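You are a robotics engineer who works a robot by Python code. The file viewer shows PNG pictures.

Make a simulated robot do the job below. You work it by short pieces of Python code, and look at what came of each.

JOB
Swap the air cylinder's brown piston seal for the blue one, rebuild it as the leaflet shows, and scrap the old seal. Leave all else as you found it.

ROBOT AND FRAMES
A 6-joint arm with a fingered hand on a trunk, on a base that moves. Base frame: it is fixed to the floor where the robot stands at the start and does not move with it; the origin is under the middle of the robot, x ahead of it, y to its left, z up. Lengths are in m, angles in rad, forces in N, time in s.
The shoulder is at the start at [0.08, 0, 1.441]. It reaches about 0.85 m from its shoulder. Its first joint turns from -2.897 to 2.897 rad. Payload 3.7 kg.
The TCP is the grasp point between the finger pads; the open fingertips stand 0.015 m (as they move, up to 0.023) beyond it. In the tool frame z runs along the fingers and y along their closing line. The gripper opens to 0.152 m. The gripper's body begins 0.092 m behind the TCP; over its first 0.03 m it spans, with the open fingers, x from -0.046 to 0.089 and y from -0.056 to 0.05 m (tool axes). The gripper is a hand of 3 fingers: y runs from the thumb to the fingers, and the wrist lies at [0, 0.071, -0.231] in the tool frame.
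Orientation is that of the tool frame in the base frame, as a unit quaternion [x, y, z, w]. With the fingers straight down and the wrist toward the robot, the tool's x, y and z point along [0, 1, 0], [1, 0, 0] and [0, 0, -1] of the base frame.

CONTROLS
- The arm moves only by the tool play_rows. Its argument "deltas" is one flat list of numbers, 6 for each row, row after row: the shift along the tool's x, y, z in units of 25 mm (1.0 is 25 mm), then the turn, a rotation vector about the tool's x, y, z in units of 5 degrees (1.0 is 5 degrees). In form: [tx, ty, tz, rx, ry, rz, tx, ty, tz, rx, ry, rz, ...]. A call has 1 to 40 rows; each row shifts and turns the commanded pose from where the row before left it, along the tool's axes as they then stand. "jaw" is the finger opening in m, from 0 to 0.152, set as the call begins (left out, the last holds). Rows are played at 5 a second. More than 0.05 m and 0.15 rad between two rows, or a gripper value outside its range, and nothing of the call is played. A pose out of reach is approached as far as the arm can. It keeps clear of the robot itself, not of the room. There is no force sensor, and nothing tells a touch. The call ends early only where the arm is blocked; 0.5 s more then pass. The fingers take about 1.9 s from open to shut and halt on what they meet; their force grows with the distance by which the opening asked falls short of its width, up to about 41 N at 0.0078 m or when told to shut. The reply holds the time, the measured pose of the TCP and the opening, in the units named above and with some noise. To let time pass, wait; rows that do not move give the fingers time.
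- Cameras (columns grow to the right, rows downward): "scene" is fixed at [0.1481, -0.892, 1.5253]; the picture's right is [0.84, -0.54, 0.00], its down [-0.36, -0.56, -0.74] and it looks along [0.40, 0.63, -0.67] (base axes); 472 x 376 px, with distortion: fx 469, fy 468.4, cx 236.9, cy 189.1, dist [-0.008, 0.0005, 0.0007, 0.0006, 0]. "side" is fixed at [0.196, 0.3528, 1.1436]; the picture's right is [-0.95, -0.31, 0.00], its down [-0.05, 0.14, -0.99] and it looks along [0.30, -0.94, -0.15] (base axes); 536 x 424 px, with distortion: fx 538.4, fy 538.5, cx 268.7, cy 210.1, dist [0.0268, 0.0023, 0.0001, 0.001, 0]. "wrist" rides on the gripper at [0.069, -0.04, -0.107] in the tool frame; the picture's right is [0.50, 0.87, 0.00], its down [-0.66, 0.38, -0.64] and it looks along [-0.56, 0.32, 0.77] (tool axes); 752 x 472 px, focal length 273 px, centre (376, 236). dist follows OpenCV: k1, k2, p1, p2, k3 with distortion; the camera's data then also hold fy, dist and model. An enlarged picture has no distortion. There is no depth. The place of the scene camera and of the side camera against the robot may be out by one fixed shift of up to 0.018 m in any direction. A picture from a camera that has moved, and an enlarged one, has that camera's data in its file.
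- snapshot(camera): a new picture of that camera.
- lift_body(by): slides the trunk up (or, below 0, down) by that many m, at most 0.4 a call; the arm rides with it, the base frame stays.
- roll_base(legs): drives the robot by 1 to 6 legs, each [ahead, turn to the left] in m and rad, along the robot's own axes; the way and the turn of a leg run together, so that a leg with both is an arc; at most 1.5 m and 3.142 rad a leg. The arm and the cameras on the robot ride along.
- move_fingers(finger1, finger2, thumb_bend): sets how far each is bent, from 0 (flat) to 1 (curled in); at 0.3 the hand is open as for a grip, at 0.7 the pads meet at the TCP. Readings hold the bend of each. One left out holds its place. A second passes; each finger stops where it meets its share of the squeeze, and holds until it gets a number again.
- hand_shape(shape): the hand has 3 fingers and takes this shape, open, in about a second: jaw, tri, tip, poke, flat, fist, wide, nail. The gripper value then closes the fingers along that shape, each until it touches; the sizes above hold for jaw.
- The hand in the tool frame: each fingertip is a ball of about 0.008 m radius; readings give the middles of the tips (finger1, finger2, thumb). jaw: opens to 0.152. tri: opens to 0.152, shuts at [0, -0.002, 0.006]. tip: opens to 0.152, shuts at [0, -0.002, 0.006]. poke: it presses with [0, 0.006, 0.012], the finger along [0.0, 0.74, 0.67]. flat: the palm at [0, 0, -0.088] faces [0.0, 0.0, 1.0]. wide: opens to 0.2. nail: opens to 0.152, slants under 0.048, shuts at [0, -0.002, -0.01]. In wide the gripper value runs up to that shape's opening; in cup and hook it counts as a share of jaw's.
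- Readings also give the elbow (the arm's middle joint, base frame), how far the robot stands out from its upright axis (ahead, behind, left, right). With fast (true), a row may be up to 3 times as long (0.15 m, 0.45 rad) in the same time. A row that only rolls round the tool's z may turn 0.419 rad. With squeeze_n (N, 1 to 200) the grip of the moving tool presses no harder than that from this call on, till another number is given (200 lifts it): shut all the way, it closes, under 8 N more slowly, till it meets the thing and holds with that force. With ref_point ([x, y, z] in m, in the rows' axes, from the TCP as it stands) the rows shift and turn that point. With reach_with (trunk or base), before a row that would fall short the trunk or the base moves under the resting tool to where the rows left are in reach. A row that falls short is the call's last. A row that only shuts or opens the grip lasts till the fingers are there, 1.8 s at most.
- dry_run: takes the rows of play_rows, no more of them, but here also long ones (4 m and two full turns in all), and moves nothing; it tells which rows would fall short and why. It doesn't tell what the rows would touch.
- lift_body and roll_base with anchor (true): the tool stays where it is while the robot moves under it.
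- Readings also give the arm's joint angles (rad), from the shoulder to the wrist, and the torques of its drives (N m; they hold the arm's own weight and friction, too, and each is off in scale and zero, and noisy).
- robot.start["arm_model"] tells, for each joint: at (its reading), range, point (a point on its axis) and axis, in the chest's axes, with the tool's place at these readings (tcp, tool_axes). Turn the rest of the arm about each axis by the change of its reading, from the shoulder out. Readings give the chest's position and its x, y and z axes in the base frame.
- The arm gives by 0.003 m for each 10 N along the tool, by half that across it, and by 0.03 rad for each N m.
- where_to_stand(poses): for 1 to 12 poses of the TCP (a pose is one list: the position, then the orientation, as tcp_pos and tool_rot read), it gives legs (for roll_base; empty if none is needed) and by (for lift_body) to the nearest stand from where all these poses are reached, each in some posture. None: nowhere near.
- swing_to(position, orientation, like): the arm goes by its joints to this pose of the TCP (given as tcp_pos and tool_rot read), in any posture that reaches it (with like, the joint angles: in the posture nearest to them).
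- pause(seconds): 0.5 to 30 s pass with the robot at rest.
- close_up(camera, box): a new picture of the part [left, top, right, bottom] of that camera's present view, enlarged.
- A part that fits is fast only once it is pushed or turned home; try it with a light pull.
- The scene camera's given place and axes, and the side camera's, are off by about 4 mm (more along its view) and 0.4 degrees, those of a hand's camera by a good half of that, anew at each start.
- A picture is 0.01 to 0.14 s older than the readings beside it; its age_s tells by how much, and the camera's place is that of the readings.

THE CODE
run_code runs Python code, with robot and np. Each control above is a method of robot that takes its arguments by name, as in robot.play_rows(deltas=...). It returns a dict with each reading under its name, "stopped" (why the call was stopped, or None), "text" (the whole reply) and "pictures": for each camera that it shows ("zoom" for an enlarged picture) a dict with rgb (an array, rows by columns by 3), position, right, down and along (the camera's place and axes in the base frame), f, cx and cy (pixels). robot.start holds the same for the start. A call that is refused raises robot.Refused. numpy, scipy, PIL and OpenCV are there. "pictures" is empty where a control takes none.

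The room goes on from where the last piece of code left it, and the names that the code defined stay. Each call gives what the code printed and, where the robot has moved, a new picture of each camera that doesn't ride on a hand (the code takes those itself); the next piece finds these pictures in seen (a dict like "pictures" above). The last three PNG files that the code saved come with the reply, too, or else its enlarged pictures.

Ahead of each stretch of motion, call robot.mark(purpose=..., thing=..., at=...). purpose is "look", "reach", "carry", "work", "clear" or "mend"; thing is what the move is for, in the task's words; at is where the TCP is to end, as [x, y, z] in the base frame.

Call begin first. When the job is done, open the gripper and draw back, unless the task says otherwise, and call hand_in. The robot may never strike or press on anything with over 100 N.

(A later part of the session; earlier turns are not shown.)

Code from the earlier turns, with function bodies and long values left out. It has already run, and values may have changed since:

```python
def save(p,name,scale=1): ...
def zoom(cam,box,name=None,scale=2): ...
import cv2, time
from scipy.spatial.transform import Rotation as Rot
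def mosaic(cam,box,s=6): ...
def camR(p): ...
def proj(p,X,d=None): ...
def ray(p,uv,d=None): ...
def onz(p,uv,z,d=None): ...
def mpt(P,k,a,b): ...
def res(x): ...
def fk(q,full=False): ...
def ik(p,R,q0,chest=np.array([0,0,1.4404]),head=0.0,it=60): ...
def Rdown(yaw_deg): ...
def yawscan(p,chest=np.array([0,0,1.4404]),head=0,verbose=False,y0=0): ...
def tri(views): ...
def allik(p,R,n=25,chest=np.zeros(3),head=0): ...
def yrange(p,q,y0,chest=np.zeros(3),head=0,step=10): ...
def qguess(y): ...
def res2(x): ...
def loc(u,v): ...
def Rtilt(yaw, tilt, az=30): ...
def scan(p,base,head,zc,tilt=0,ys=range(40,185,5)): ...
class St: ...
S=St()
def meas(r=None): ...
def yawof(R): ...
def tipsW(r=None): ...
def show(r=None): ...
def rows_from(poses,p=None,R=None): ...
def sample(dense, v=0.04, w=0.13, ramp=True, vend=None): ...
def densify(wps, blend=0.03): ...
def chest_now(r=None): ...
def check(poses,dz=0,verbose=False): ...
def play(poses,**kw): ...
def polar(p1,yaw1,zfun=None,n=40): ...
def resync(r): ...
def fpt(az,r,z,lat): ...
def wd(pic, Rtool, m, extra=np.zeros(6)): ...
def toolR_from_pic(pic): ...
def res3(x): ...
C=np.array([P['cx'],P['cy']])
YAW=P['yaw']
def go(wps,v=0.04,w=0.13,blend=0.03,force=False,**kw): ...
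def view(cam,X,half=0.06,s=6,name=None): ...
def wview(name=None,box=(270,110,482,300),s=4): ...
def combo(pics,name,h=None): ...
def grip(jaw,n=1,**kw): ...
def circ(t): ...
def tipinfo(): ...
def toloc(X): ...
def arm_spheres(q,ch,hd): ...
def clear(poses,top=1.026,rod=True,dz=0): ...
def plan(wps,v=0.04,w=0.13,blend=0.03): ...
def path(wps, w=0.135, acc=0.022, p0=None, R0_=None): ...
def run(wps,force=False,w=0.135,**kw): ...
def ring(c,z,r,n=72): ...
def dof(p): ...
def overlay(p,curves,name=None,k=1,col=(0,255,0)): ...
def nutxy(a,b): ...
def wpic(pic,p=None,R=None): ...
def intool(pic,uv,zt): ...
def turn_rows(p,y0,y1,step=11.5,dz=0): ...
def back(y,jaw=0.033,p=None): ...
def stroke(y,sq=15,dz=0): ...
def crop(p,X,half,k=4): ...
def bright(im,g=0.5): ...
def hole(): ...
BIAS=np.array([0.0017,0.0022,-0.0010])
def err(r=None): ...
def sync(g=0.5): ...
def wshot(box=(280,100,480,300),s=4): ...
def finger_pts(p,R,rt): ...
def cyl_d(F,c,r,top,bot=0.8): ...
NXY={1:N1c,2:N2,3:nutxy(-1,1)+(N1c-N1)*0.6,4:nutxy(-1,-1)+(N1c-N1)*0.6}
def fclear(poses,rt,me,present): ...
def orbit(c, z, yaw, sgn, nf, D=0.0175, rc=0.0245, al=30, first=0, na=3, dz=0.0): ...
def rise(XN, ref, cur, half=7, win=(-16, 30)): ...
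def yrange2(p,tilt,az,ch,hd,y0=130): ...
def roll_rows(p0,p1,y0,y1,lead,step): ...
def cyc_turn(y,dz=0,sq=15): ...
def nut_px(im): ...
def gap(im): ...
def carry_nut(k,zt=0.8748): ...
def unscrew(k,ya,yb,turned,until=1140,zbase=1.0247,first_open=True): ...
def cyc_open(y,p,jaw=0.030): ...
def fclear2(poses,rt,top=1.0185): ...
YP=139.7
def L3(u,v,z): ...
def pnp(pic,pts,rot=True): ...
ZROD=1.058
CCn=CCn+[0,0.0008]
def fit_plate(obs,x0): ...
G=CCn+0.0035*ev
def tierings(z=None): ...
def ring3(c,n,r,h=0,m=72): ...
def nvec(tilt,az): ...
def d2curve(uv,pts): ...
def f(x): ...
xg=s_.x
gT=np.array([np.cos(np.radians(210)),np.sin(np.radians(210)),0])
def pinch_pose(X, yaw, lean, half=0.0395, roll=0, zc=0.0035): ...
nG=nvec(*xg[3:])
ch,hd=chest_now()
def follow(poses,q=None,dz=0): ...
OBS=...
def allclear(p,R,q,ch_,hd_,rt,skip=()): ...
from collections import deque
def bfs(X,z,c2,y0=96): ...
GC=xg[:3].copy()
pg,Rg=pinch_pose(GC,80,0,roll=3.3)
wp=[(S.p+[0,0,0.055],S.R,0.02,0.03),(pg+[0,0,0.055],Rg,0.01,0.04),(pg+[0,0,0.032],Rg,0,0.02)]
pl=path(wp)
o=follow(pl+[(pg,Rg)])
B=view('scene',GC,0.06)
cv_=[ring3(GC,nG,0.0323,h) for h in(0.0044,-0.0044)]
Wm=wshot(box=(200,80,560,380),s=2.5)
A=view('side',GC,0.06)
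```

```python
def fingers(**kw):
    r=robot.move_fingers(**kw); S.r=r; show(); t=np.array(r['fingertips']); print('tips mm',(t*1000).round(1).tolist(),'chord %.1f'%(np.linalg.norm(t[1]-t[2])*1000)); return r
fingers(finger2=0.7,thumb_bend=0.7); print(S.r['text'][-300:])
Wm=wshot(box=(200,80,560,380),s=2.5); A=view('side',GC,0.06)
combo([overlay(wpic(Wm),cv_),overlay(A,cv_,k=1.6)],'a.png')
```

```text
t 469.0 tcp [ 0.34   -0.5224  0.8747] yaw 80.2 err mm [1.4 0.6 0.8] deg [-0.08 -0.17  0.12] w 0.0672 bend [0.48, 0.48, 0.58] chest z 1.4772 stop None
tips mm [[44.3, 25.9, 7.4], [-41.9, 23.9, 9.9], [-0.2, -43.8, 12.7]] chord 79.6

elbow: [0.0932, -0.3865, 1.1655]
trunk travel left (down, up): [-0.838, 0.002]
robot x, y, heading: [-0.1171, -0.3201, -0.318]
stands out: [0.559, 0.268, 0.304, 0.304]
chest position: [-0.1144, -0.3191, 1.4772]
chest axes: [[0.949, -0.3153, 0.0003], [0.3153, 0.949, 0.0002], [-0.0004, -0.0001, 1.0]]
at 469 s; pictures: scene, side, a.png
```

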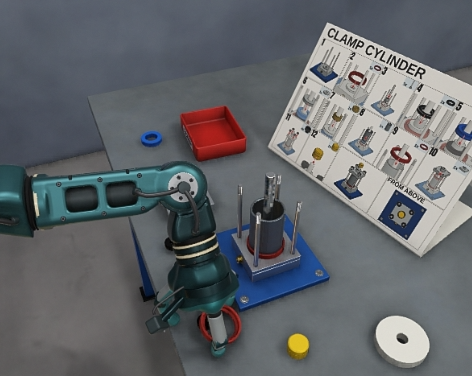

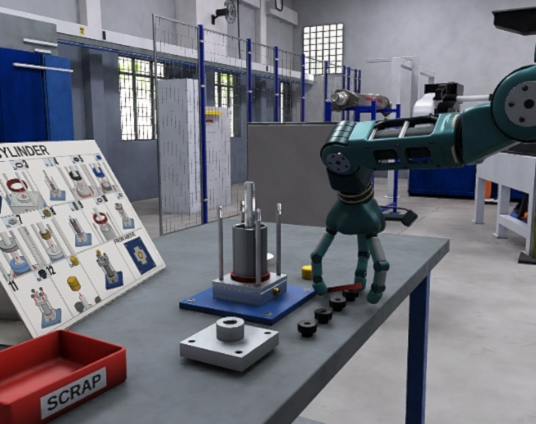

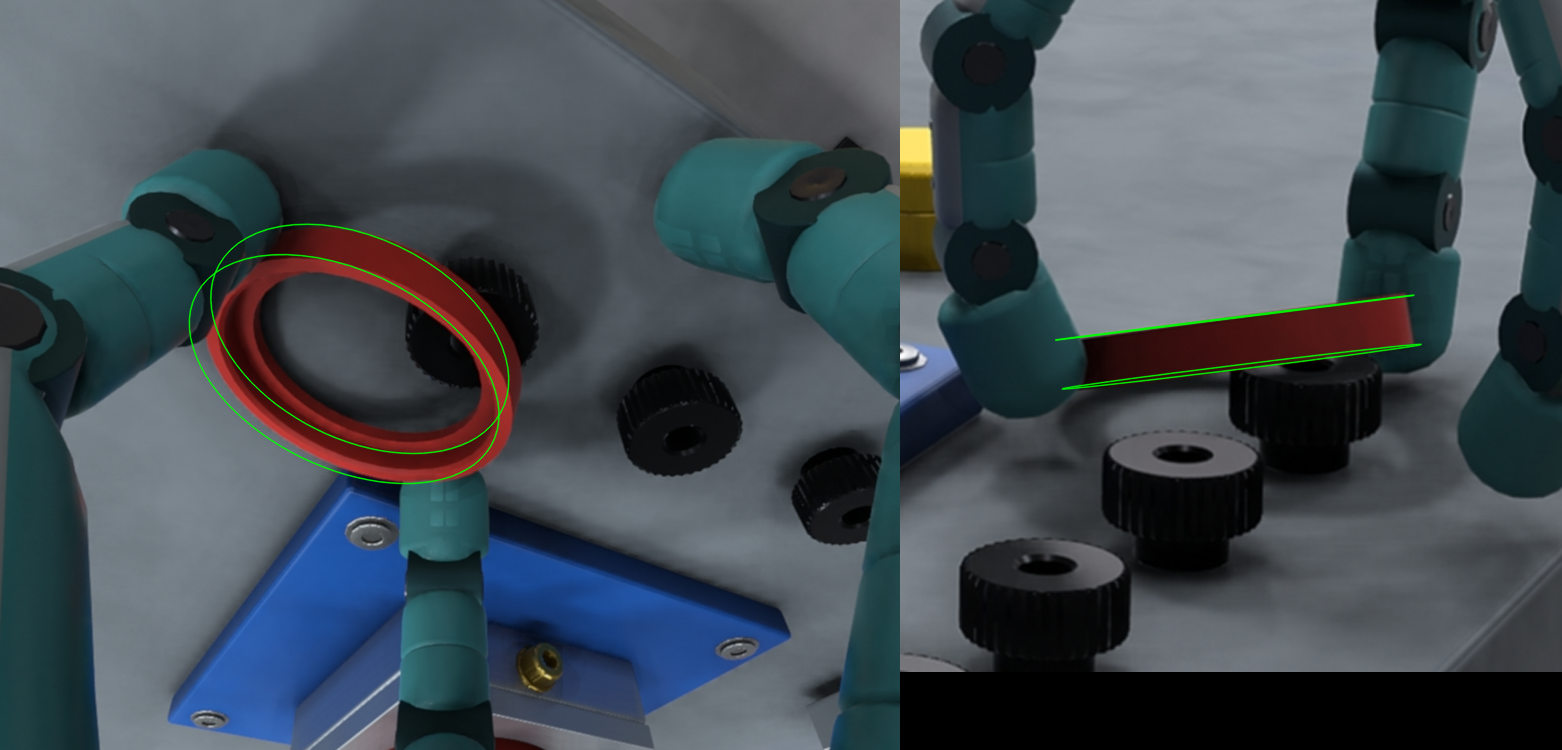

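```python
run([(S.p+[0,0,0.016],S.R,0,0.005)]); print(np.array(S.r['fingertips'])*1000)
Wm=wshot(box=(200,80,560,380),s=2.5); A=view('side',GC+[0,0,0.01],0.06)
combo([Wm,overlay(A,[],k=1.6)],'a.png')
```

```text
t 470.2 tcp [ 0.3399 -0.5212  0.8875] yaw 80.2 err mm [ 1.3  1.8 -2.4] deg [ 0.03 -0.18  0.13] w 0.0658 bend [0.48, 0.48, 0.6] chest z 1.4772 stop None
[[ 44.3  25.9   7.4]
 [-43.3  25.5  10.6]
 [ -0.2 -41.5  11.6]]
at 470 s; pictures: scene, side, a.png
```

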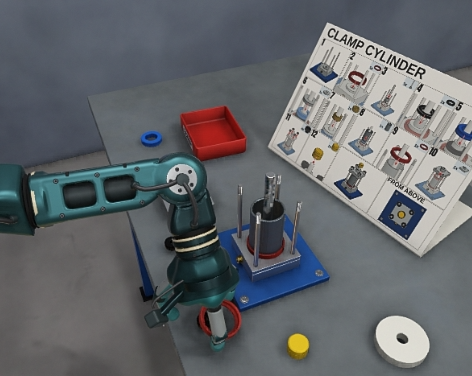

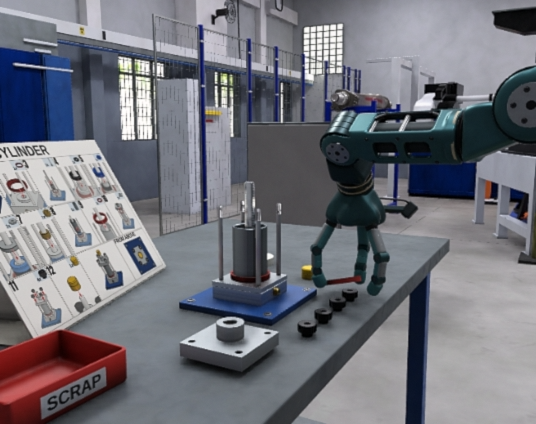

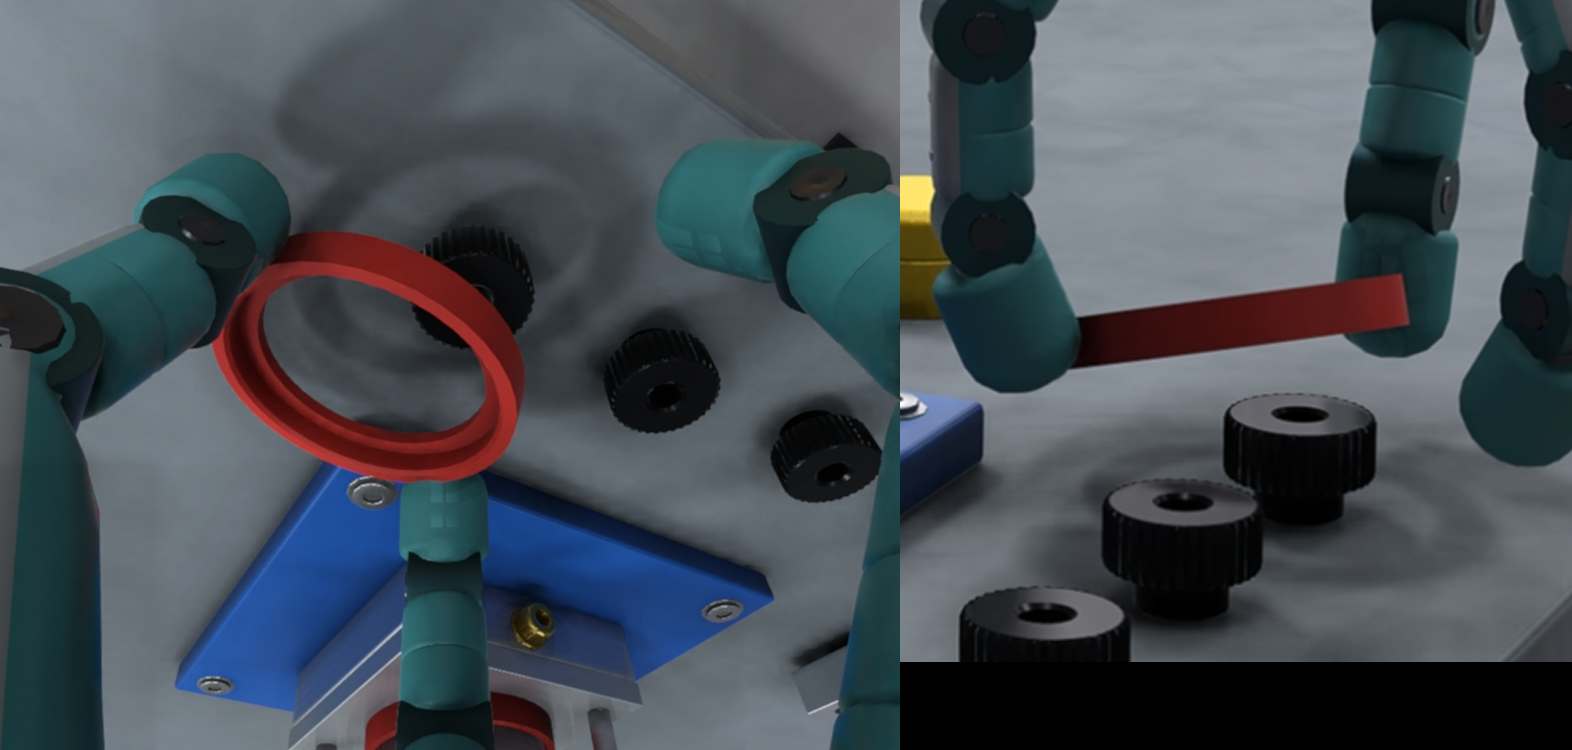

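```python
from scipy.optimize import minimize
def masks(pic,kind):
    im=cv2.GaussianBlur(pic['rgb'].astype(np.float32),(0,0),0.8); R_,G_,B_=im[...,0],im[...,1],im[...,2]
    teal=(G_>R_*1.25+3)&(B_>R_*1.2)&(B_<G_*1.45)
    m={'red':(R_>1.5*G_+4)&(R_>1.4*B_),'blue':(B_>1.45*G_)&(B_>2*R_),'yellow':(R_>1.5*B_+8)&(G_>1.3*B_+4),'brown':(R_>1.18*G_+2)&(R_>1.45*B_+2)}[kind]
    return m,cv2.dilate(teal.astype(np.uint8),np.ones((5,5),np.uint8))>0
def render_ring(pic,c,n,outer,inner,off,shape):
    d=dof(pic); m=np.zeros(shape,np.uint8)
    pts=np.concatenate([proj(pic,ring3(c,n,r,h,48),d) for r,h in outer])-off
    hull=cv2.convexHull(pts.astype(np.float32))[:,0]; cv2.fillConvexPoly(m,np.round(hull*16).astype(np.int32),255,cv2.LINE_AA,4)
    if inner:
        see=np.full(shape,255,np.uint8)
        for r,h in inner:
            t=np.zeros(shape,np.uint8); cv2.fillConvexPoly(t,np.round((proj(pic,ring3(c,n,r,h,48),d)-off)*16).astype(np.int32),255,cv2.LINE_AA,4); see=np.minimum(see,t)
        m=np.minimum(m,255-see)
    return m
def fit_ring(pics,kind,c0,n0,outer,inner,pad=25,free_n=True):
    n0=np.array(n0)/np.linalg.norm(n0); a=np.cross(n0,[0.3,0.9,0.1]); a/=np.linalg.norm(a); b=np.cross(n0,a); data=[]
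    for pic in pics:
        m,dc=masks(pic,kind); uv=np.concatenate([proj(pic,ring3(c0,n0,r,h),dof(pic)) for r,h in outer]); H,W=m.shape
        l,t=np.maximum(uv.min(0)-pad,0).astype(int); r_,b_=np.minimum(uv.max(0)+pad,[W,H]).astype(int)
        data.append((pic,np.array([l,t]),m[t:b_,l:r_].astype(np.float32),1-(dc&~m)[t:b_,l:r_].astype(np.float32)))
    def un(x): return np.array(c0)+x[:3]*0.001,(n0+(a*x[3]+b*x[4])*0.03 if free_n else n0)
    def cost(x):
        c,n=un(x); return sum((np.abs(render_ring(p,c,n,outer,inner,off,m.shape)/255.-m)*w).sum()/max(m.sum(),1) for p,off,m,w in data)
    x=np.zeros(5)
    for sc_ in(2.5,0.8):
        r=minimize(cost,x,method='Nelder-Mead',options=dict(initial_simplex=np.r_[[x],x+sc_*np.eye(5)],xatol=0.03,fatol=1e-4,maxfev=500)); x=r.x
    c,n=un(x); n=n/np.linalg.norm(n); print('fit',c.round(4),'tilt %.1f az %.0f'%(np.degrees(np.arccos(n[2])),np.degrees(np.arctan2(n[1],n[0]))),'cost %.3f'%r.fun); return c,n
GO=[(0.0322,0.0044),(0.0322,-0.0044)]; GI=[(0.0245,-0.0044),(0.0245,-0.0014),(0.0288,0.0044)]   # n points to the stepped side
t0=time.time(); wg=wpic(Wm); c_,n_=fit_ring([wg],'red',GC+[0,0.002,0.012],nG,GO,GI); print(time.time()-t0)
c2_,n2_=fit_ring([wg,A],'red',c_,n_,GO,GI)
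cT=S.R.T@(c2_-S.p); nT=S.R.T@n2_; t=np.array(S.r['fingertips']); mid=(t[1]+t[2])/2; ax=(t[1]-t[2])/np.linalg.norm(t[1]-t[2])
print('ring centre tool',(cT*1000).round(1),'tips mid',(mid*1000).round(1),'n.axis deg',np.degrees(np.arcsin(nT@ax)).round(1),'ax',ax.round(3))
cv_=[ring3(c2_,n2_,0.0322,h) for h in(0.0044,-0.0044)]; combo([overlay(wg,cv_),overlay(A,cv_)],'a.png')
```

```text
fit [ 0.3563 -0.5337  0.8854] tilt 18.7 az -48 cost 0.050
0.7093324661254883
fit [ 0.3573 -0.5333  0.8841] tilt 18.0 az -50 cost 0.137
ring centre tool [-20.   -7.1   6.1] tips mid [-21.8  -8.   11.1] n.axis deg 1.7 ax [-0.541  0.841 -0.013]
at 470 s; pictures: a.png
```

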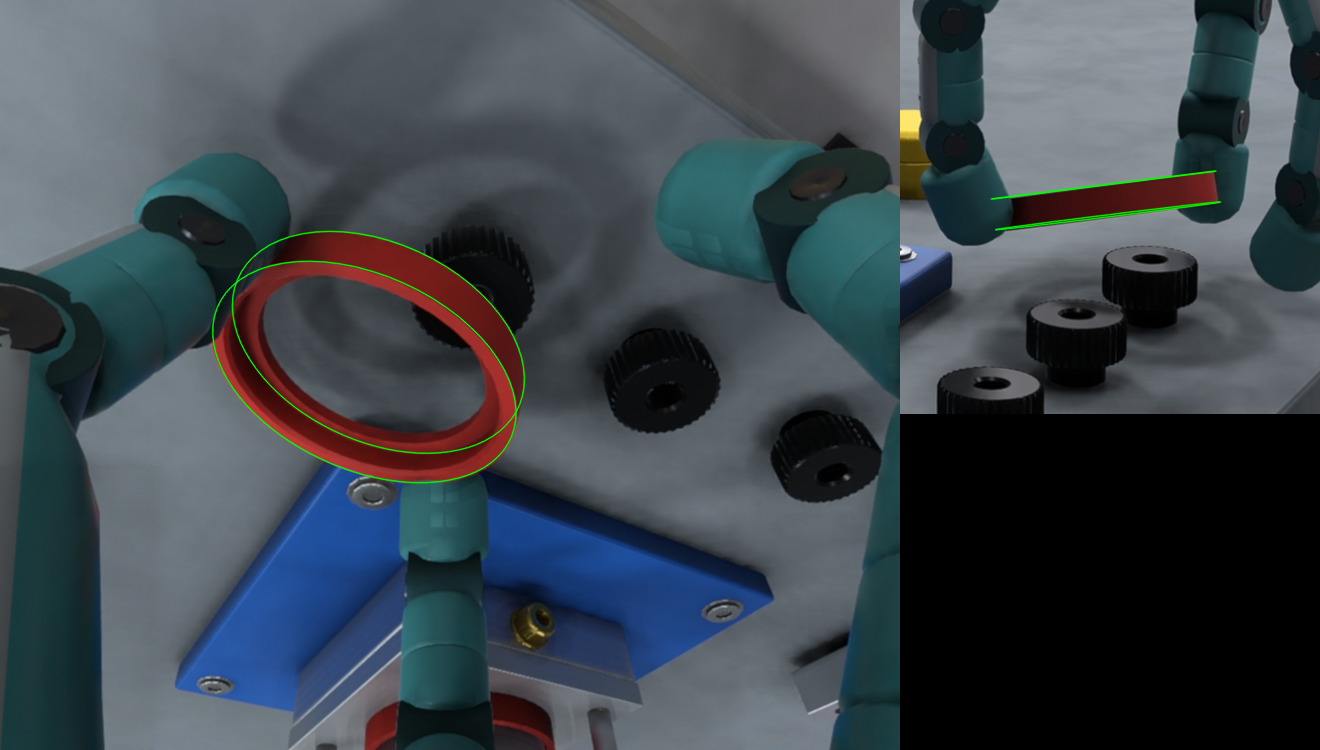

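```python
ZT=0.8557
cT=np.array([-0.020,-0.0072,0.0053]); axT=ax.copy()
def Rflip(lean,gaz=None):
    g2=gT-(gT@axT)*axT; g2/=np.linalg.norm(g2); T=np.c_[g2,axT,np.cross(g2,axT)]
    Wd=Rot.from_euler('z',YAW if gaz is None else np.radians(gaz)).as_matrix()@Rot.from_euler('y',lean,degrees=True).as_matrix()
    return Wd@T.T
print(Rflip(0).round(2), yawof(Rflip(0)), Rflip(22)@nT)
def wallpose(phi,lean,back=0.0,up=0.0005,v=-0.068):
    f=np.radians(phi); Rr,h=0.0322,0.0044; zc=Rr*np.sin(f)+h*abs(np.cos(f))
    uc=-(Rr*np.cos(f)+h*np.sin(f)) if phi<=90 else -(h-(0.0098-zc)*np.cos(f))/np.sin(f)
    X=L3(-0.0837+uc-back,v,ZT+zc+up); R=Rflip(lean); return X-R@cT,R
arc=[wallpose(40+72*t,22-18*t) for t in np.linspace(0,1,13)]
o=follow([(S.p,S.R)]+arc); print([round(float(e),4) for q,e in o])
OBS2={k:v for k,v in OBS.items() if k not in('cyl','blue')}; OBS2.update({'tie4':(NXY[4],0.004,1.021),'tie3':(NXY[3],0.004,1.021),'tie1':(NXY[1],0.004,1.021),'barrel':(CCn,0.033,0.986),'port':(L3(-0.052,0,0)[:2],0.009,0.888),'base':(L3(-0.03,-0.03,0)[:2],0.022,0.898)})
OB0=OBS; OBS=OBS2
for (p,R),(q,e) in list(zip(arc,o[1:]))[::3]:
    d=allclear(p,R,q,ch,hd,[0.051,0.05,0.042]); print({k:round(v*1000) for k,v in d.items() if v<0.03})
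OBS=OB0
```

```text
[[-0.92 -0.38 -0.  ]
 [-0.38  0.92 -0.01]
 [ 0.01 -0.01 -1.  ]] 112.38098858686065 [ 0.63335998 -0.08623203  0.76903782]
[0.0, 0.0, 0.0, 0.0, 0.0, 0.0, 0.0, 0.0, 0.0, 0.0, 0.0, 0.0, 0.0, 0.0]
{'rod': 19, 'nut1': 19, 'nut2': 13, 'tie4': 4, 'barrel': 25, 'port': 27, 'table': 13}
{'nut1': 26, 'nut2': 21, 'tie4': 6, 'barrel': 29, 'port': 25, 'base': 30, 'table': 19}
{'nut1': 24, 'tie4': 7, 'barrel': 30, 'port': 21, 'base': 24, 'table': 21}
{'nut1': 16, 'tie4': 7, 'barrel': 25, 'port': 14, 'base': 18, 'table': 22}
{'nut1': 9, 'nut2': 29, 'tie4': 10, 'barrel': 22, 'port': 9, 'base': 12, 'table': 21}
at 470 s; pictures: none, as the robot has not moved
```

```python
def ringnow(box=(200,80,560,400),name='a.png',guess=None):
    global cT,nT
    Wm=wshot(box=box,s=2.5); wg=wpic(Wm); c0=S.p+S.R@cT; n0=S.R@nT if guess is None else guess
    c_,n_=fit_ring([wg],'red',c0,n0,GO,GI); cT=S.R.T@(c_-S.p); nT=S.R.T@n_
    print('in tool',(cT*1000).round(1),'tips',(np.array(S.r['fingertips'])[1:]*1000).round(1).tolist())
    cv_=[ring3(c_,n_,0.0322,h) for h in(0.0044,-0.0044)]; A=view('side',c_,0.06); B=view('scene',c_,0.05)
    combo([overlay(wg,cv_).resize((675,600)),A,B],name); return c_,n_
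p0,R0w=wallpose(40,22,back=0.004,v=-0.071)
run([(S.p+[0,0,0.02],S.R,0.01,0.015),(p0+[0,0,0.02],R0w,0.008,0.015),(p0,R0w,0,0.006)],w=0.08); print((err()*1000).round(1))
c_,n_=ringnow()
```

```text
t 473.0 tcp [ 0.3533 -0.5084  0.8925] yaw 111.0 err mm [ 0.5  1.  -0.5] deg [0.14 0.07 0.37] w 0.0658 bend [0.48, 0.48, 0.6] chest z 1.4785 stop None
[-1.2 -1.2  0.5]
fit [ 0.3699 -0.509   0.8819] tilt 40.0 az -7 cost 0.047
in tool [-18.5  -7.8   4. ] tips [[-43.3, 25.5, 10.6], [-0.2, -41.5, 11.6]]
at 473 s; pictures: scene, side, a.png
```

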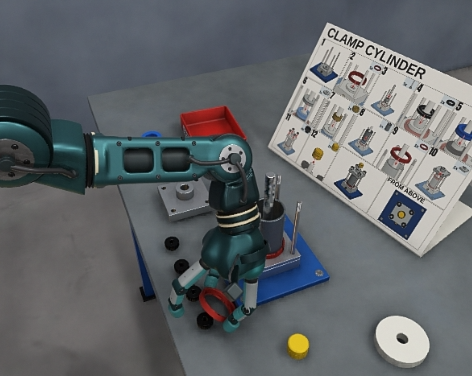

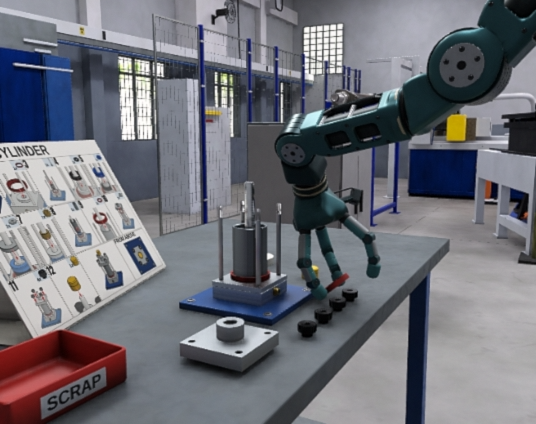

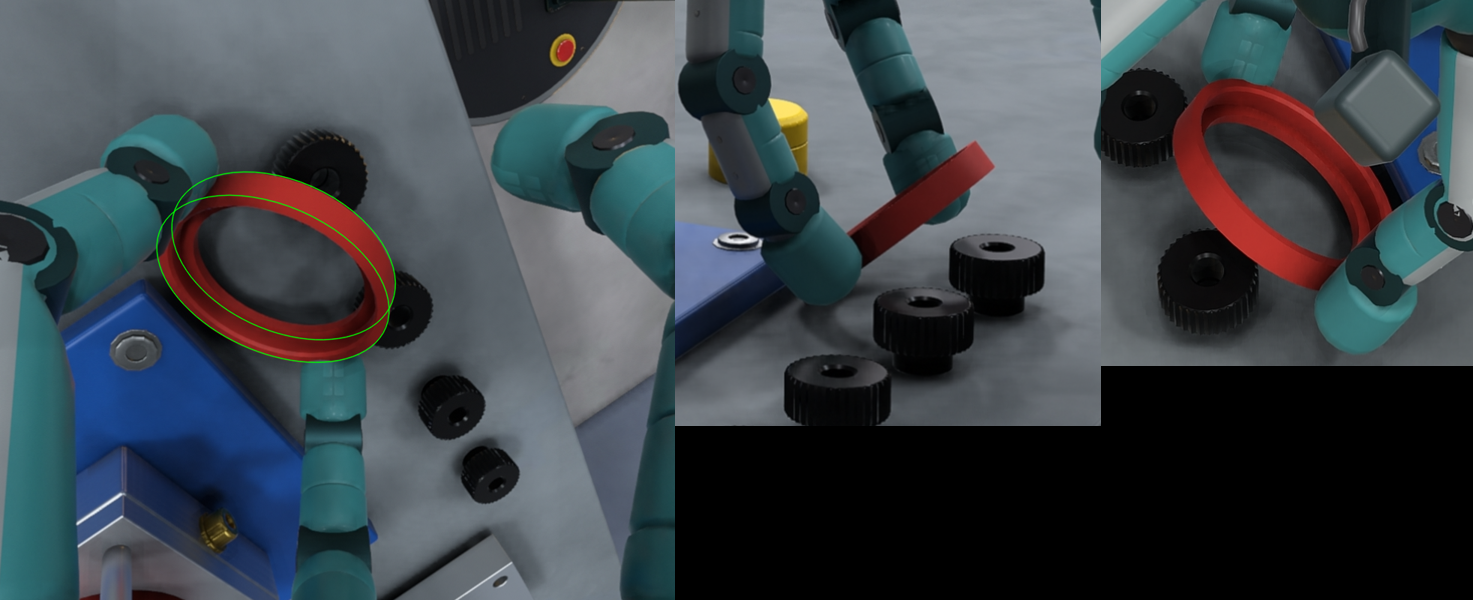

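```python
arc=[wallpose(40,22,back=0.002,up=-0.0003,v=-0.071)]+[wallpose(40+72*t,22-18*t,up=0.0,v=-0.071) for t in np.linspace(0,0.45,8)]
play(arc); show(); print((err()*1000).round(1))
gs=Rot.from_euler('z',YAW).as_matrix()@np.array([np.sin(np.radians(68)),0,np.cos(np.radians(68))])
c_,n_=ringnow(guess=gs)
```

```text
t 475.2 tcp [ 0.3703 -0.51    0.8949] yaw 111.9 err mm [ 1.   1.1 -1.5] deg [0.15 0.2  0.18] w 0.0623 bend [0.48, 0.48, 0.61] chest z 1.4785 stop None
[-0.7 -1.1 -0.5]
fit [ 0.3887 -0.5078  0.8905] tilt 74.0 az -9 cost 0.026
in tool [-19.9  -4.8   1.2] tips [[-43.3, 25.5, 10.6], [0.2, -38.2, 11.8]]
at 475 s; pictures: scene, side, a.png
```

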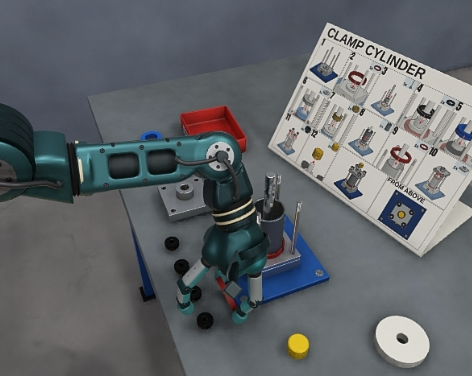

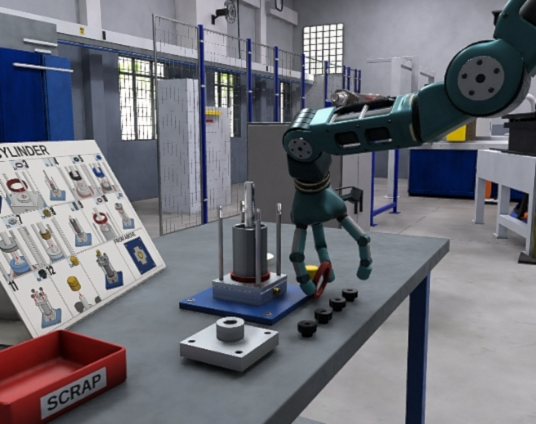

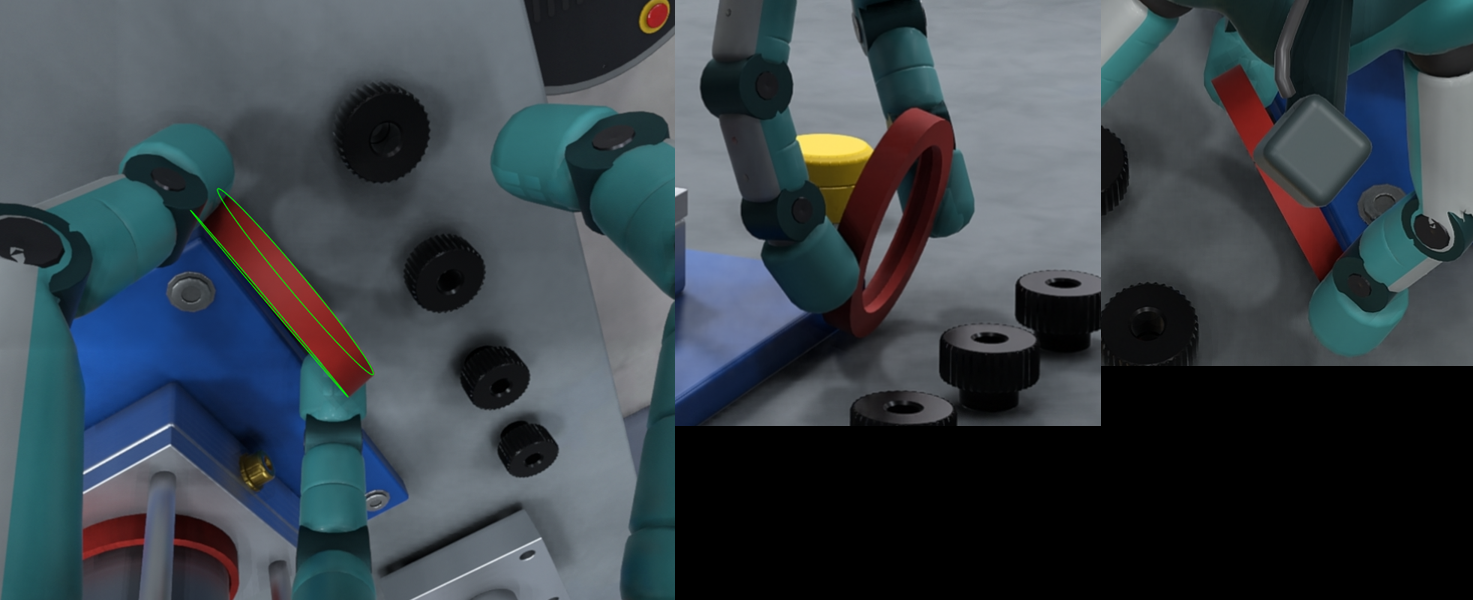

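```python
arc=[wallpose(74+42*t,14-10*t,up=0.0005,v=-0.069) for t in np.linspace(0,1,9)[1:]]
play(arc); show(); print((err()*1000).round(1))
gs=Rot.from_euler('z',YAW).as_matrix()@np.array([np.sin(np.radians(114)),0,np.cos(np.radians(114))])
c_,n_=ringnow(guess=gs)
```

```text
t 477.2 tcp [ 0.3899 -0.5144  0.8888] yaw 112.7 err mm [ 2.8  1.3 -0.9] deg [ 0.06 -0.16  0.33] w 0.0612 bend [0.48, 0.48, 0.61] chest z 1.4785 stop None
[ 1.1 -0.9  0.1]
fit [ 0.4135 -0.5139  0.8888] tilt 134.7 az -7 cost 0.038
in tool [-25.   -8.4  -1. ] tips [[-42.3, 23.6, 10.3], [-0.1, -37.0, 12.4]]
at 477 s; pictures: scene, side, a.png
```

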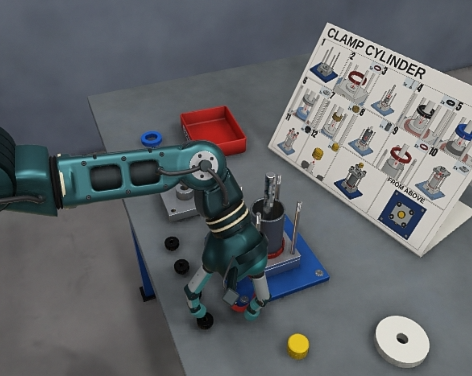

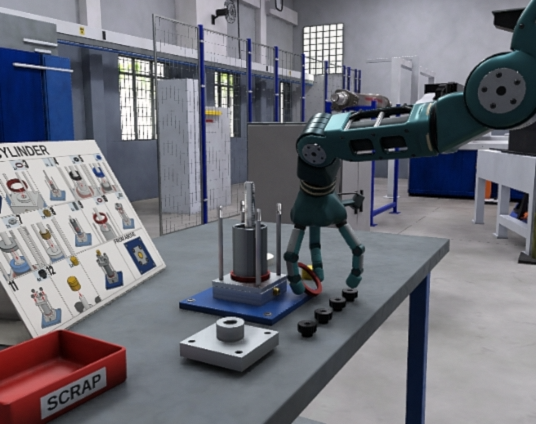

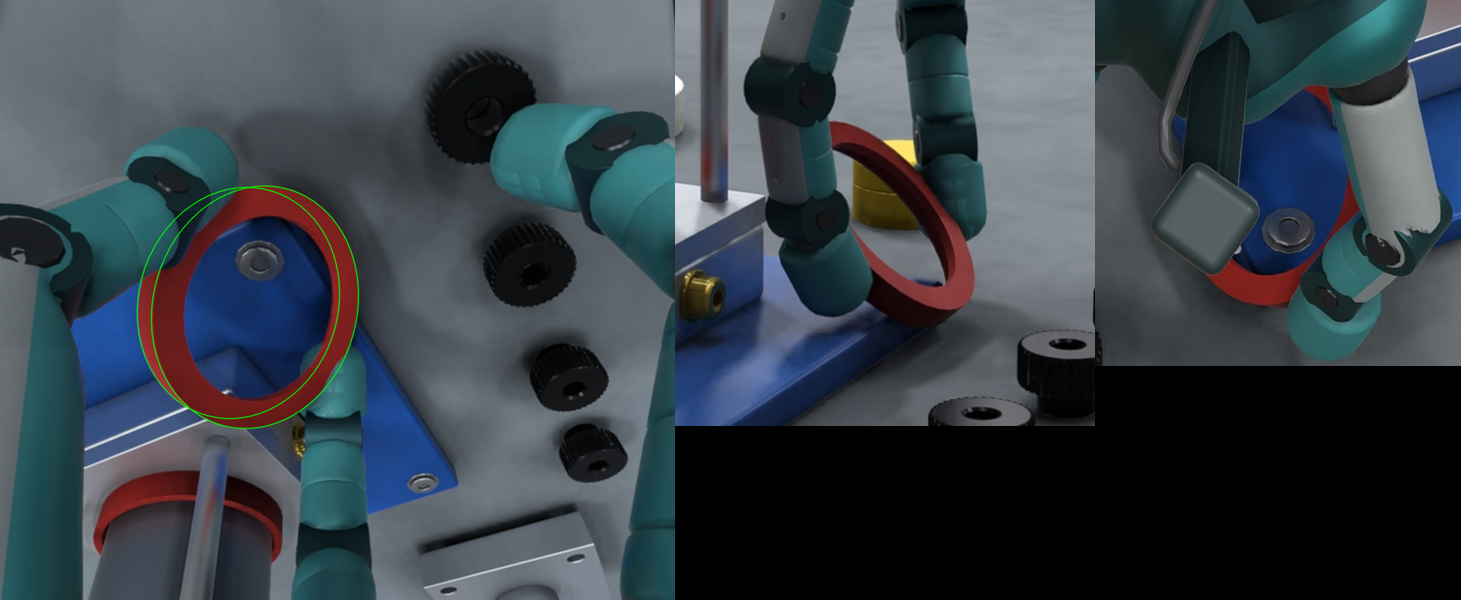

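```python
def hp(X,lean): R=Rflip(lean); return np.array(X)-R@cT,R
Xg=L3(-0.130,-0.178,ZT+0.0195)
pA,RA=hp(L3(-0.10,-0.12,0.905),16); pB,RB=hp(Xg+[0,0,0.012],30); pC,RC=hp(Xg,30)
wp=[(S.p+[0,0,0.012],S.R,0.004,0.008),(pA,RA,0.02,0.016),(pB,RB,0.006,0.016),(pC,RC,0,0.005)]
pl=path(wp,w=0.07); o=follow(pl); print(max(e for q,e in o))
OBS=OBS2
for (p,R),(q,e) in list(zip(pl,o))[::3]+[(pl[-1],o[-1])]:
    d=allclear(p,R,q,ch,hd,[0.051,0.05,0.042]); print({k:round(v*1000) for k,v in d.items() if v<0.02})
OBS=OB0
if max(e for q,e in o)<5e-4:
    play(pl); show(); print((err()*1000).round(1)); c_,n_=ringnow()
```

```text
0.015075474365340276
{'nut1': 12, 'tie4': 10, 'port': 11, 'base': 9}
{}
{'nut1': 16}
{'table': 9}
{'table': 4}
at 477 s; pictures: none, as the robot has not moved
```

```python
for uv in((-0.130,-0.178),(-0.140,-0.170),(-0.145,-0.165)):
  for lean in(20,24,28):
    out=[]
    for gaz in(-10,0,8):
        R=Rflip(lean,gaz); p=L3(*uv,ZT+0.021)-R@cT; o=follow([(pA,RA),(p,R)]); out.append(round(float(o[-1][1]),4))
    print(uv,lean,out)
```

```text
(-0.13, -0.178) 20 [0.0, 0.0, 0.0]
(-0.13, -0.178) 24 [0.0, 0.0, 0.0]
(-0.13, -0.178) 28 [0.0055, 0.0, 0.0]
(-0.14, -0.17) 20 [0.0, 0.0, 0.0]
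(-0.14, -0.17) 24 [0.0, 0.0, 0.0]
(-0.14, -0.17) 28 [0.0, 0.0, 0.0]
(-0.145, -0.165) 20 [0.0, 0.0, 0.0]
(-0.145, -0.165) 24 [0.0, 0.0, 0.0]
(-0.145, -0.165) 28 [0.0, 0.0, 0.0]
at 477 s; pictures: none, as the robot has not moved
```

```python
def hp(X,lean,gaz): R=Rflip(lean,gaz); return np.array(X)-R@cT,R
Xg=L3(-0.135,-0.175,ZT+0.0205)
pA,RA=hp(L3(-0.10,-0.12,0.907),15,-6); pB,RB=hp(Xg+[0,0,0.012],28,0); pC,RC=hp(Xg,28,0)
wp=[(S.p+[0,0,0.012],S.R,0.004,0.008),(pA,RA,0.02,0.016),(pB,RB,0.006,0.016),(pC,RC,0,0.005)]
pl=path(wp,w=0.07); o=follow(pl); print(max(e for q,e in o))
if max(e for q,e in o)<5e-4:
    play(pl); show(); print((err()*1000).round(1)); c_,n_=ringnow()
```

```text
9.643413824442831e-06
t 479.9 tcp [ 0.3097 -0.6118  0.8866] yaw 120.4 err mm [ 0.4  1.3 -0.8] deg [ 0.26 -0.16  0.52] w 0.0613 bend [0.48, 0.48, 0.61] chest z 1.4785 stop None
[-1.3 -0.9  0.2]
fit [ 0.332  -0.6064  0.877 ] tilt 150.6 az 4 cost 0.026
in tool [-24.5  -7.9  -1.4] tips [[-42.3, 23.6, 10.3], [-0.1, -37.0, 12.4]]
at 480 s; pictures: scene, side, a.png
```

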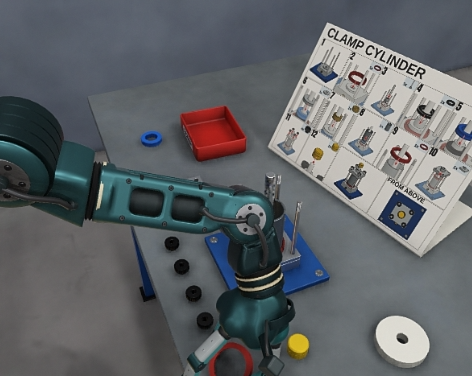

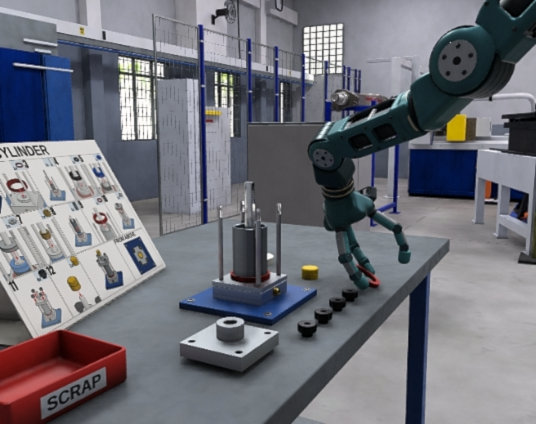

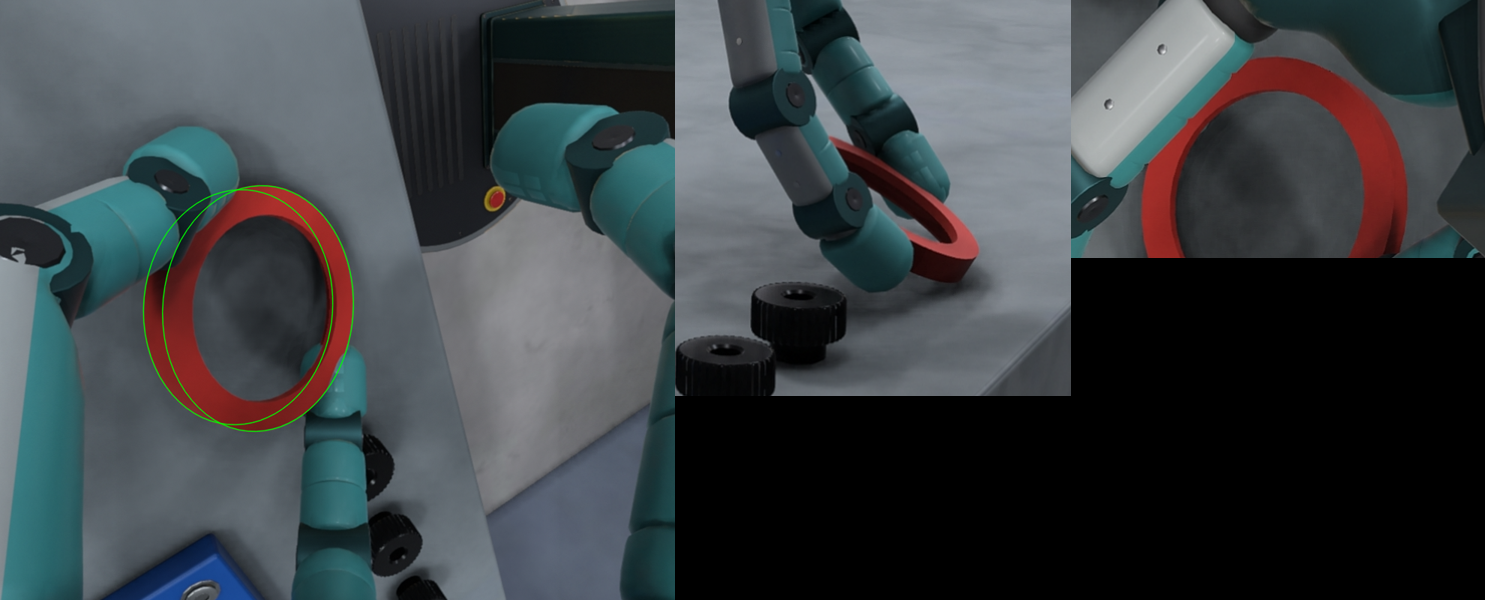

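```python
run([(S.p-[0,0,0.003],S.R,0,0.003)])
robot.mark(purpose='clear',thing='upper red gasket',at=(S.p+[0,0,0.06]).tolist())
p=S.p.copy(); up_=-S.R[:,2]
play([(S.p,S.R)]+path([(p+0.03*up_+[0,0,0.01],S.R,0.015,0.02),(np.r_[p[:2]+[0.01,0],0.96],Rdown(120),0,0.035)]),jaw=0.098); show()
robot.mark(purpose='reach',thing='barrel',at=[*G,0.9775])
wp=[(np.r_[S.p[:2],1.10],Rdown(125),0.06,0.045),(np.r_[G,1.10],Rdown(YP),0.02,0.04),(np.r_[G,1.040],Rdown(YP),0,0.015)]
print(clear(path(wp),top=1.021)); run(wp,jaw=0.065); print((err()*1000).round(1))
Wm=wshot(box=(200,40,560,340),s=2.5); A=view('side',Xg,0.05); B=view('scene',Xg,0.05)
GAS,n_=fit_ring([A,B],'red',np.r_[Xg[:2]+[0.004,0.001],ZT+0.0055],[0,0,-1.],GO,GI,free_n=False)
combo([overlay(wpic(Wm),tierings()+[ring(CCn,0.9855,0.0282),ring(CCn,ZROD,0.0062)]),A,B],'a.png')
```

```text
t 480.5 tcp [ 0.3091 -0.6106  0.883 ] yaw 120.5 err mm [-0.2  2.5 -1.4] deg [ 0.16 -0.17  0.57] w 0.0612 bend [0.48, 0.48, 0.61] chest z 1.4785 stop None
t 484.8 tcp [ 0.3218 -0.6094  0.9592] yaw 120.3 err mm [ 2.5  3.7 -0.8] deg [-0.05 -0.25  0.27] w 0.0998 bend [0.44, 0.44, 0.44] chest z 1.4778 stop None
([], {'cyl': (0.083, 'hand', 12), 'table': (0.19, 'hand', 0), 'rod': (0.095, 'cam', 12), 'leaf': (0.307, 'hand', 12)})
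t 487.9 tcp [ 0.4961 -0.4533  1.0398] yaw 140.1 err mm [-1.2  2.  -0.2] deg [0.   0.   0.35] w 0.0656 bend [0.53, 0.53, 0.53] chest z 1.4769 stop None
[-2.9 -0.2  0.8]
fit [ 0.336  -0.6041  0.8607] tilt 180.0 az 0 cost 0.148
at 488 s; pictures: scene, side, a.png
```

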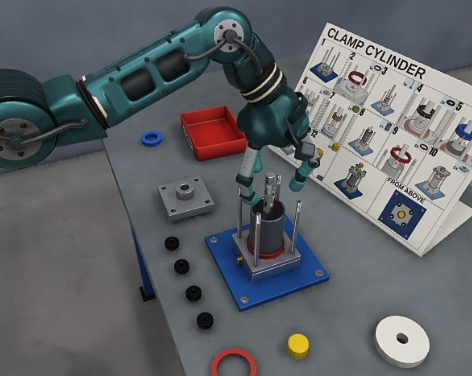

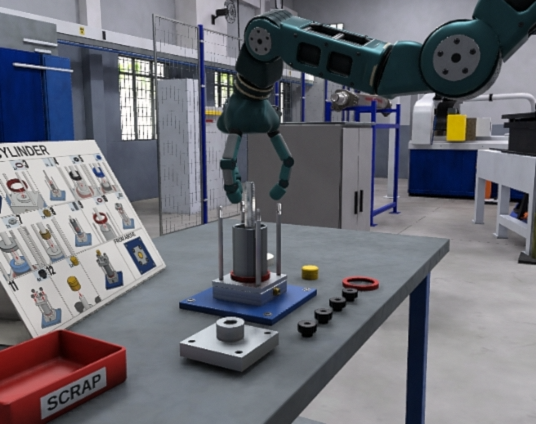

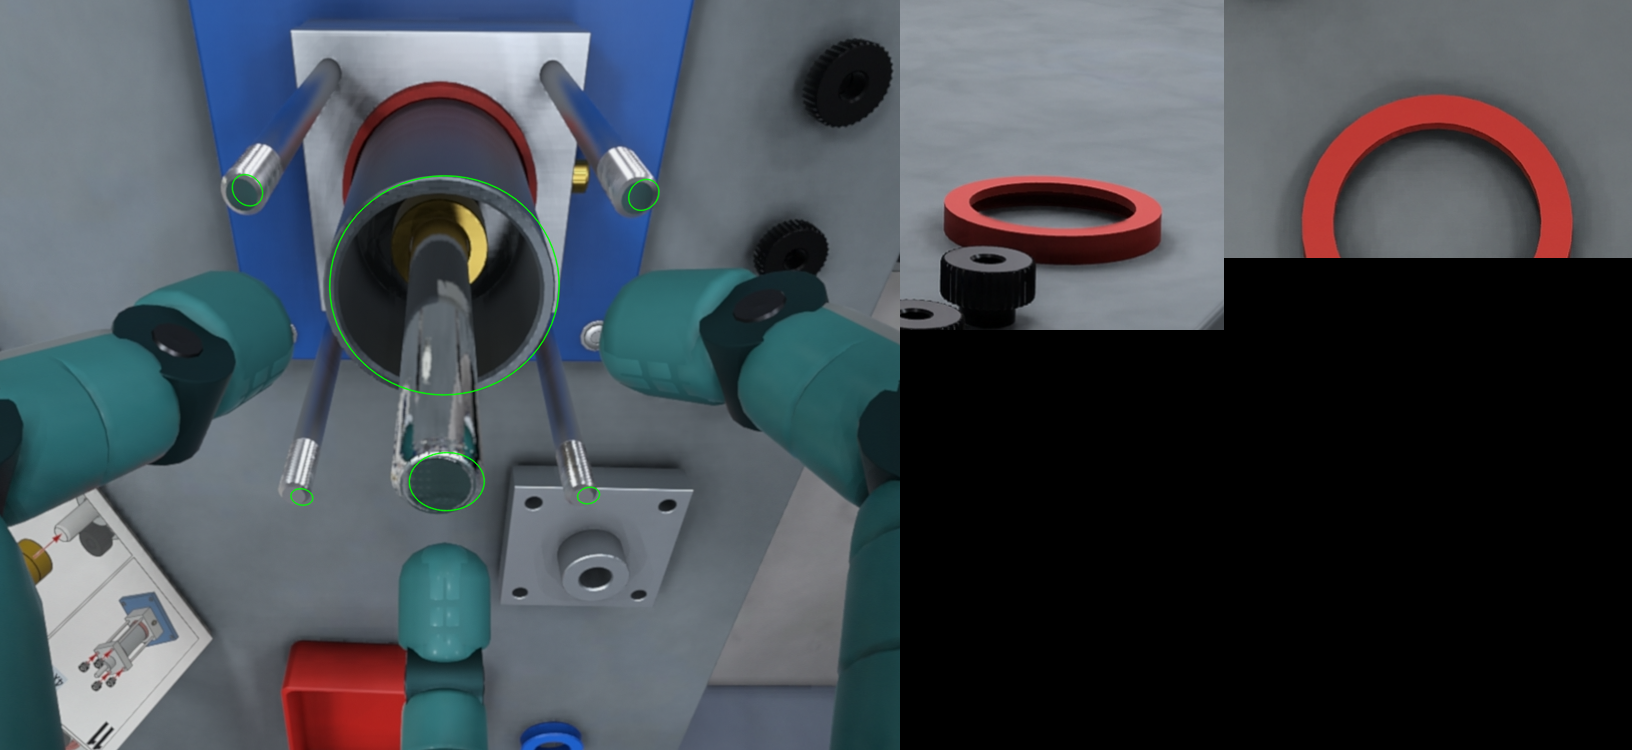

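```python
S.p=S.p+np.array([-0.0008,0.0001,0.0003])
run([(np.r_[G,0.9775],Rdown(YP),0,0.013)]); print((err()*1000).round(1))
BART=np.r_[loc(-0.125,0.30),0.93]
robot.mark(purpose='carry',thing='barrel',at=BART.tolist())
grip(0.0,squeeze_n=16); tipinfo(); BAR_G=(S.p.copy(),S.r['fingertips'])
WB0=wshot(box=(200,60,560,380),s=2)
p=S.p.copy(); run([(p+[0,0,0.07],S.R,0,0.010)]); tipinfo(); print(S.r['joint torques'])
A=view('side',np.r_[C,0.97],0.09); B=view('scene',np.r_[C,0.95],0.075)
combo([A,B],'a.png')
```

```text
t 489.3 tcp [ 0.4978 -0.4514  0.9749] yaw 140.2 err mm [ 0.5  3.9 -2.6] deg [0.   0.   0.46] w 0.0656 bend [0.53, 0.53, 0.53] chest z 1.4769 stop None
[-1.2  1.7 -1.6]
t 490.4 tcp [ 0.4978 -0.451   0.9753] yaw 140.1 err mm [ 0.5  4.3 -2.2] deg [ 0.05 -0.1   0.35] w 0.0594 bend [0.54, 0.58, 0.53] chest z 1.4769 stop None
tips r [37.5 29.9 40.8] z [6.3 5.7 5.8] centre(tool) [ 4.8 -4.7] R 36.4 world(cmd) [ 0.4978 -0.462   0.9716]
t 492.5 tcp [ 0.4969 -0.453   1.0455] yaw 140.1 err mm [-0.4  2.3 -2. ] deg [ 0.05 -0.1   0.35] w 0.0552 bend [0.56, 0.6, 0.54] chest z 1.4769 stop None
tips r [35.2 28.2 38.9] z [6.3 5.7 5.8] centre(tool) [ 4.4 -4.7] R 34.4 world(cmd) [ 0.498  -0.4617  1.0416]
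[-0.03, 16.46, -0.1, 5.77, -0.32, 0.61, 0.1]
at 493 s; pictures: scene, side, a.png
```

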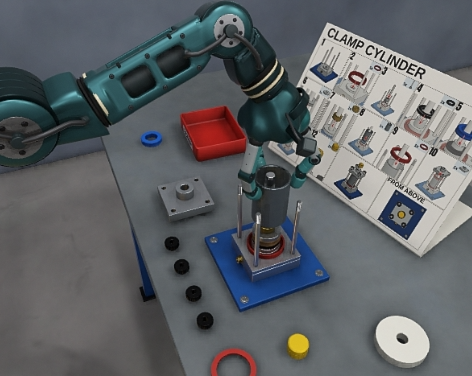

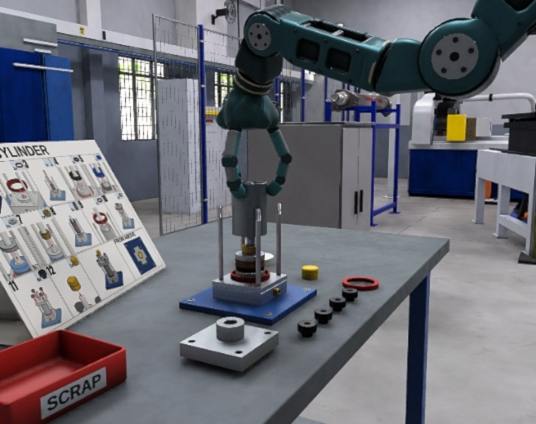

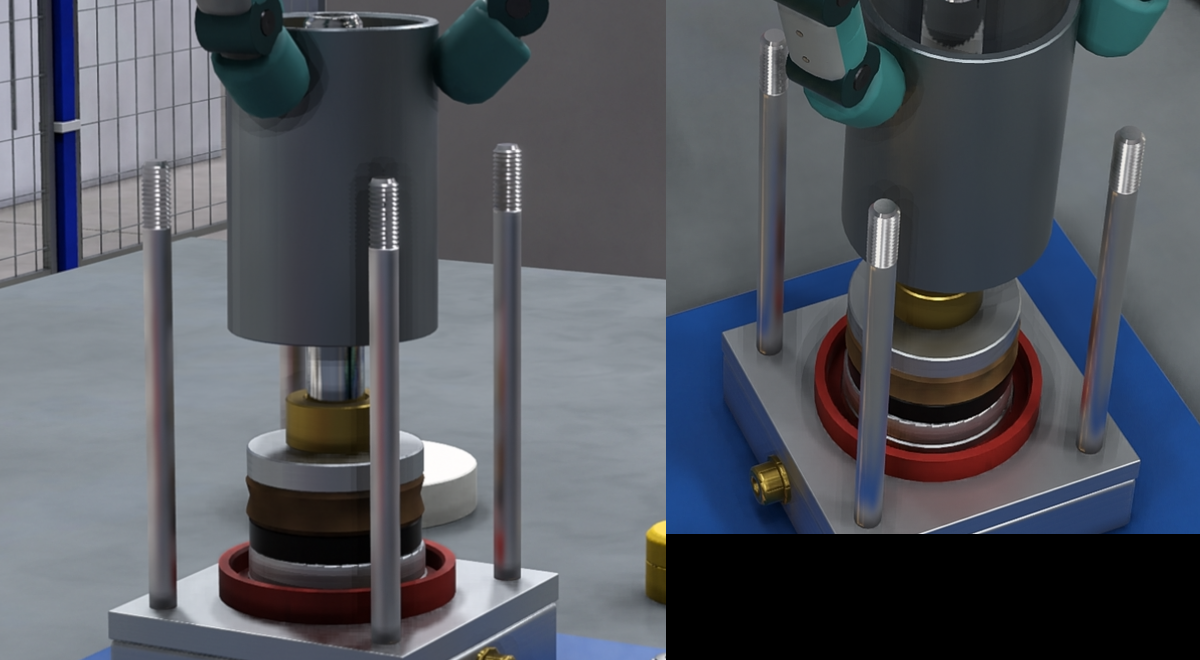

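```python
BART=np.r_[loc(-0.125,0.30),0.9325]
wp=[(np.r_[S.p[:2],1.158],Rdown(YP),0.012,0.022),(np.r_[BART[:2],1.158],Rdown(YP+10),0.09,0.035),(BART+[0,0,0.012],Rdown(YP+10),0,0.035),(BART,Rdown(YP+10),0,0.005)]
pl=path(wp); print(clear(pl,top=1.021)); print([ (toloc(p)[0].round(3).tolist()) for p,R in pl[5:16:2]])
run(wp); tipinfo(); print((err()*1000).round(1),S.r['joint torques'])
cb=(S.p+S.R@np.r_[circ(S.r['fingertips'])[0],0])[:2]
A=view('side',np.r_[cb,0.90],0.06,s=4); B=view('scene',np.r_[cb,0.90],0.07)
cv_=[ring(cb,0.8565,0.0282),ring(cb,0.8565+0.085,0.0282)]
combo([overlay(A,cv_),overlay(B,cv_)],'a.png')
```

```text
([], {'cyl': (0.111, 'hand', 0), 'table': (0.14, 'hand', 21), 'rod': (0.117, 'cam', 0), 'leaf': (0.285, 'hand', 21)})
[[-0.015, 0.038, 1.158], [-0.042, 0.102, 1.158], [-0.069, 0.166, 1.158], [-0.096, 0.231, 1.157], [-0.119, 0.286, 1.126], [-0.125, 0.3, 1.059]]
t 497.4 tcp [ 0.4277 -0.1385  0.9319] yaw 150.3 err mm [-0.9  1.9 -0.6] deg [ 0.21 -0.14  0.56] w 0.0556 bend [0.56, 0.6, 0.53] chest z 1.4769 stop None
tips r [34.4 27.7 38.9] z [5.5 5.6 5.8] centre(tool) [ 4.1 -5.2] R 33.9 world(cmd) [ 0.431  -0.1465  0.9269]
[-2.6 -0.3  0.4] [0.15, 14.55, -0.15, 6.09, -0.59, 0.27, 0.11]
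at 497 s; pictures: scene, side, a.png
```

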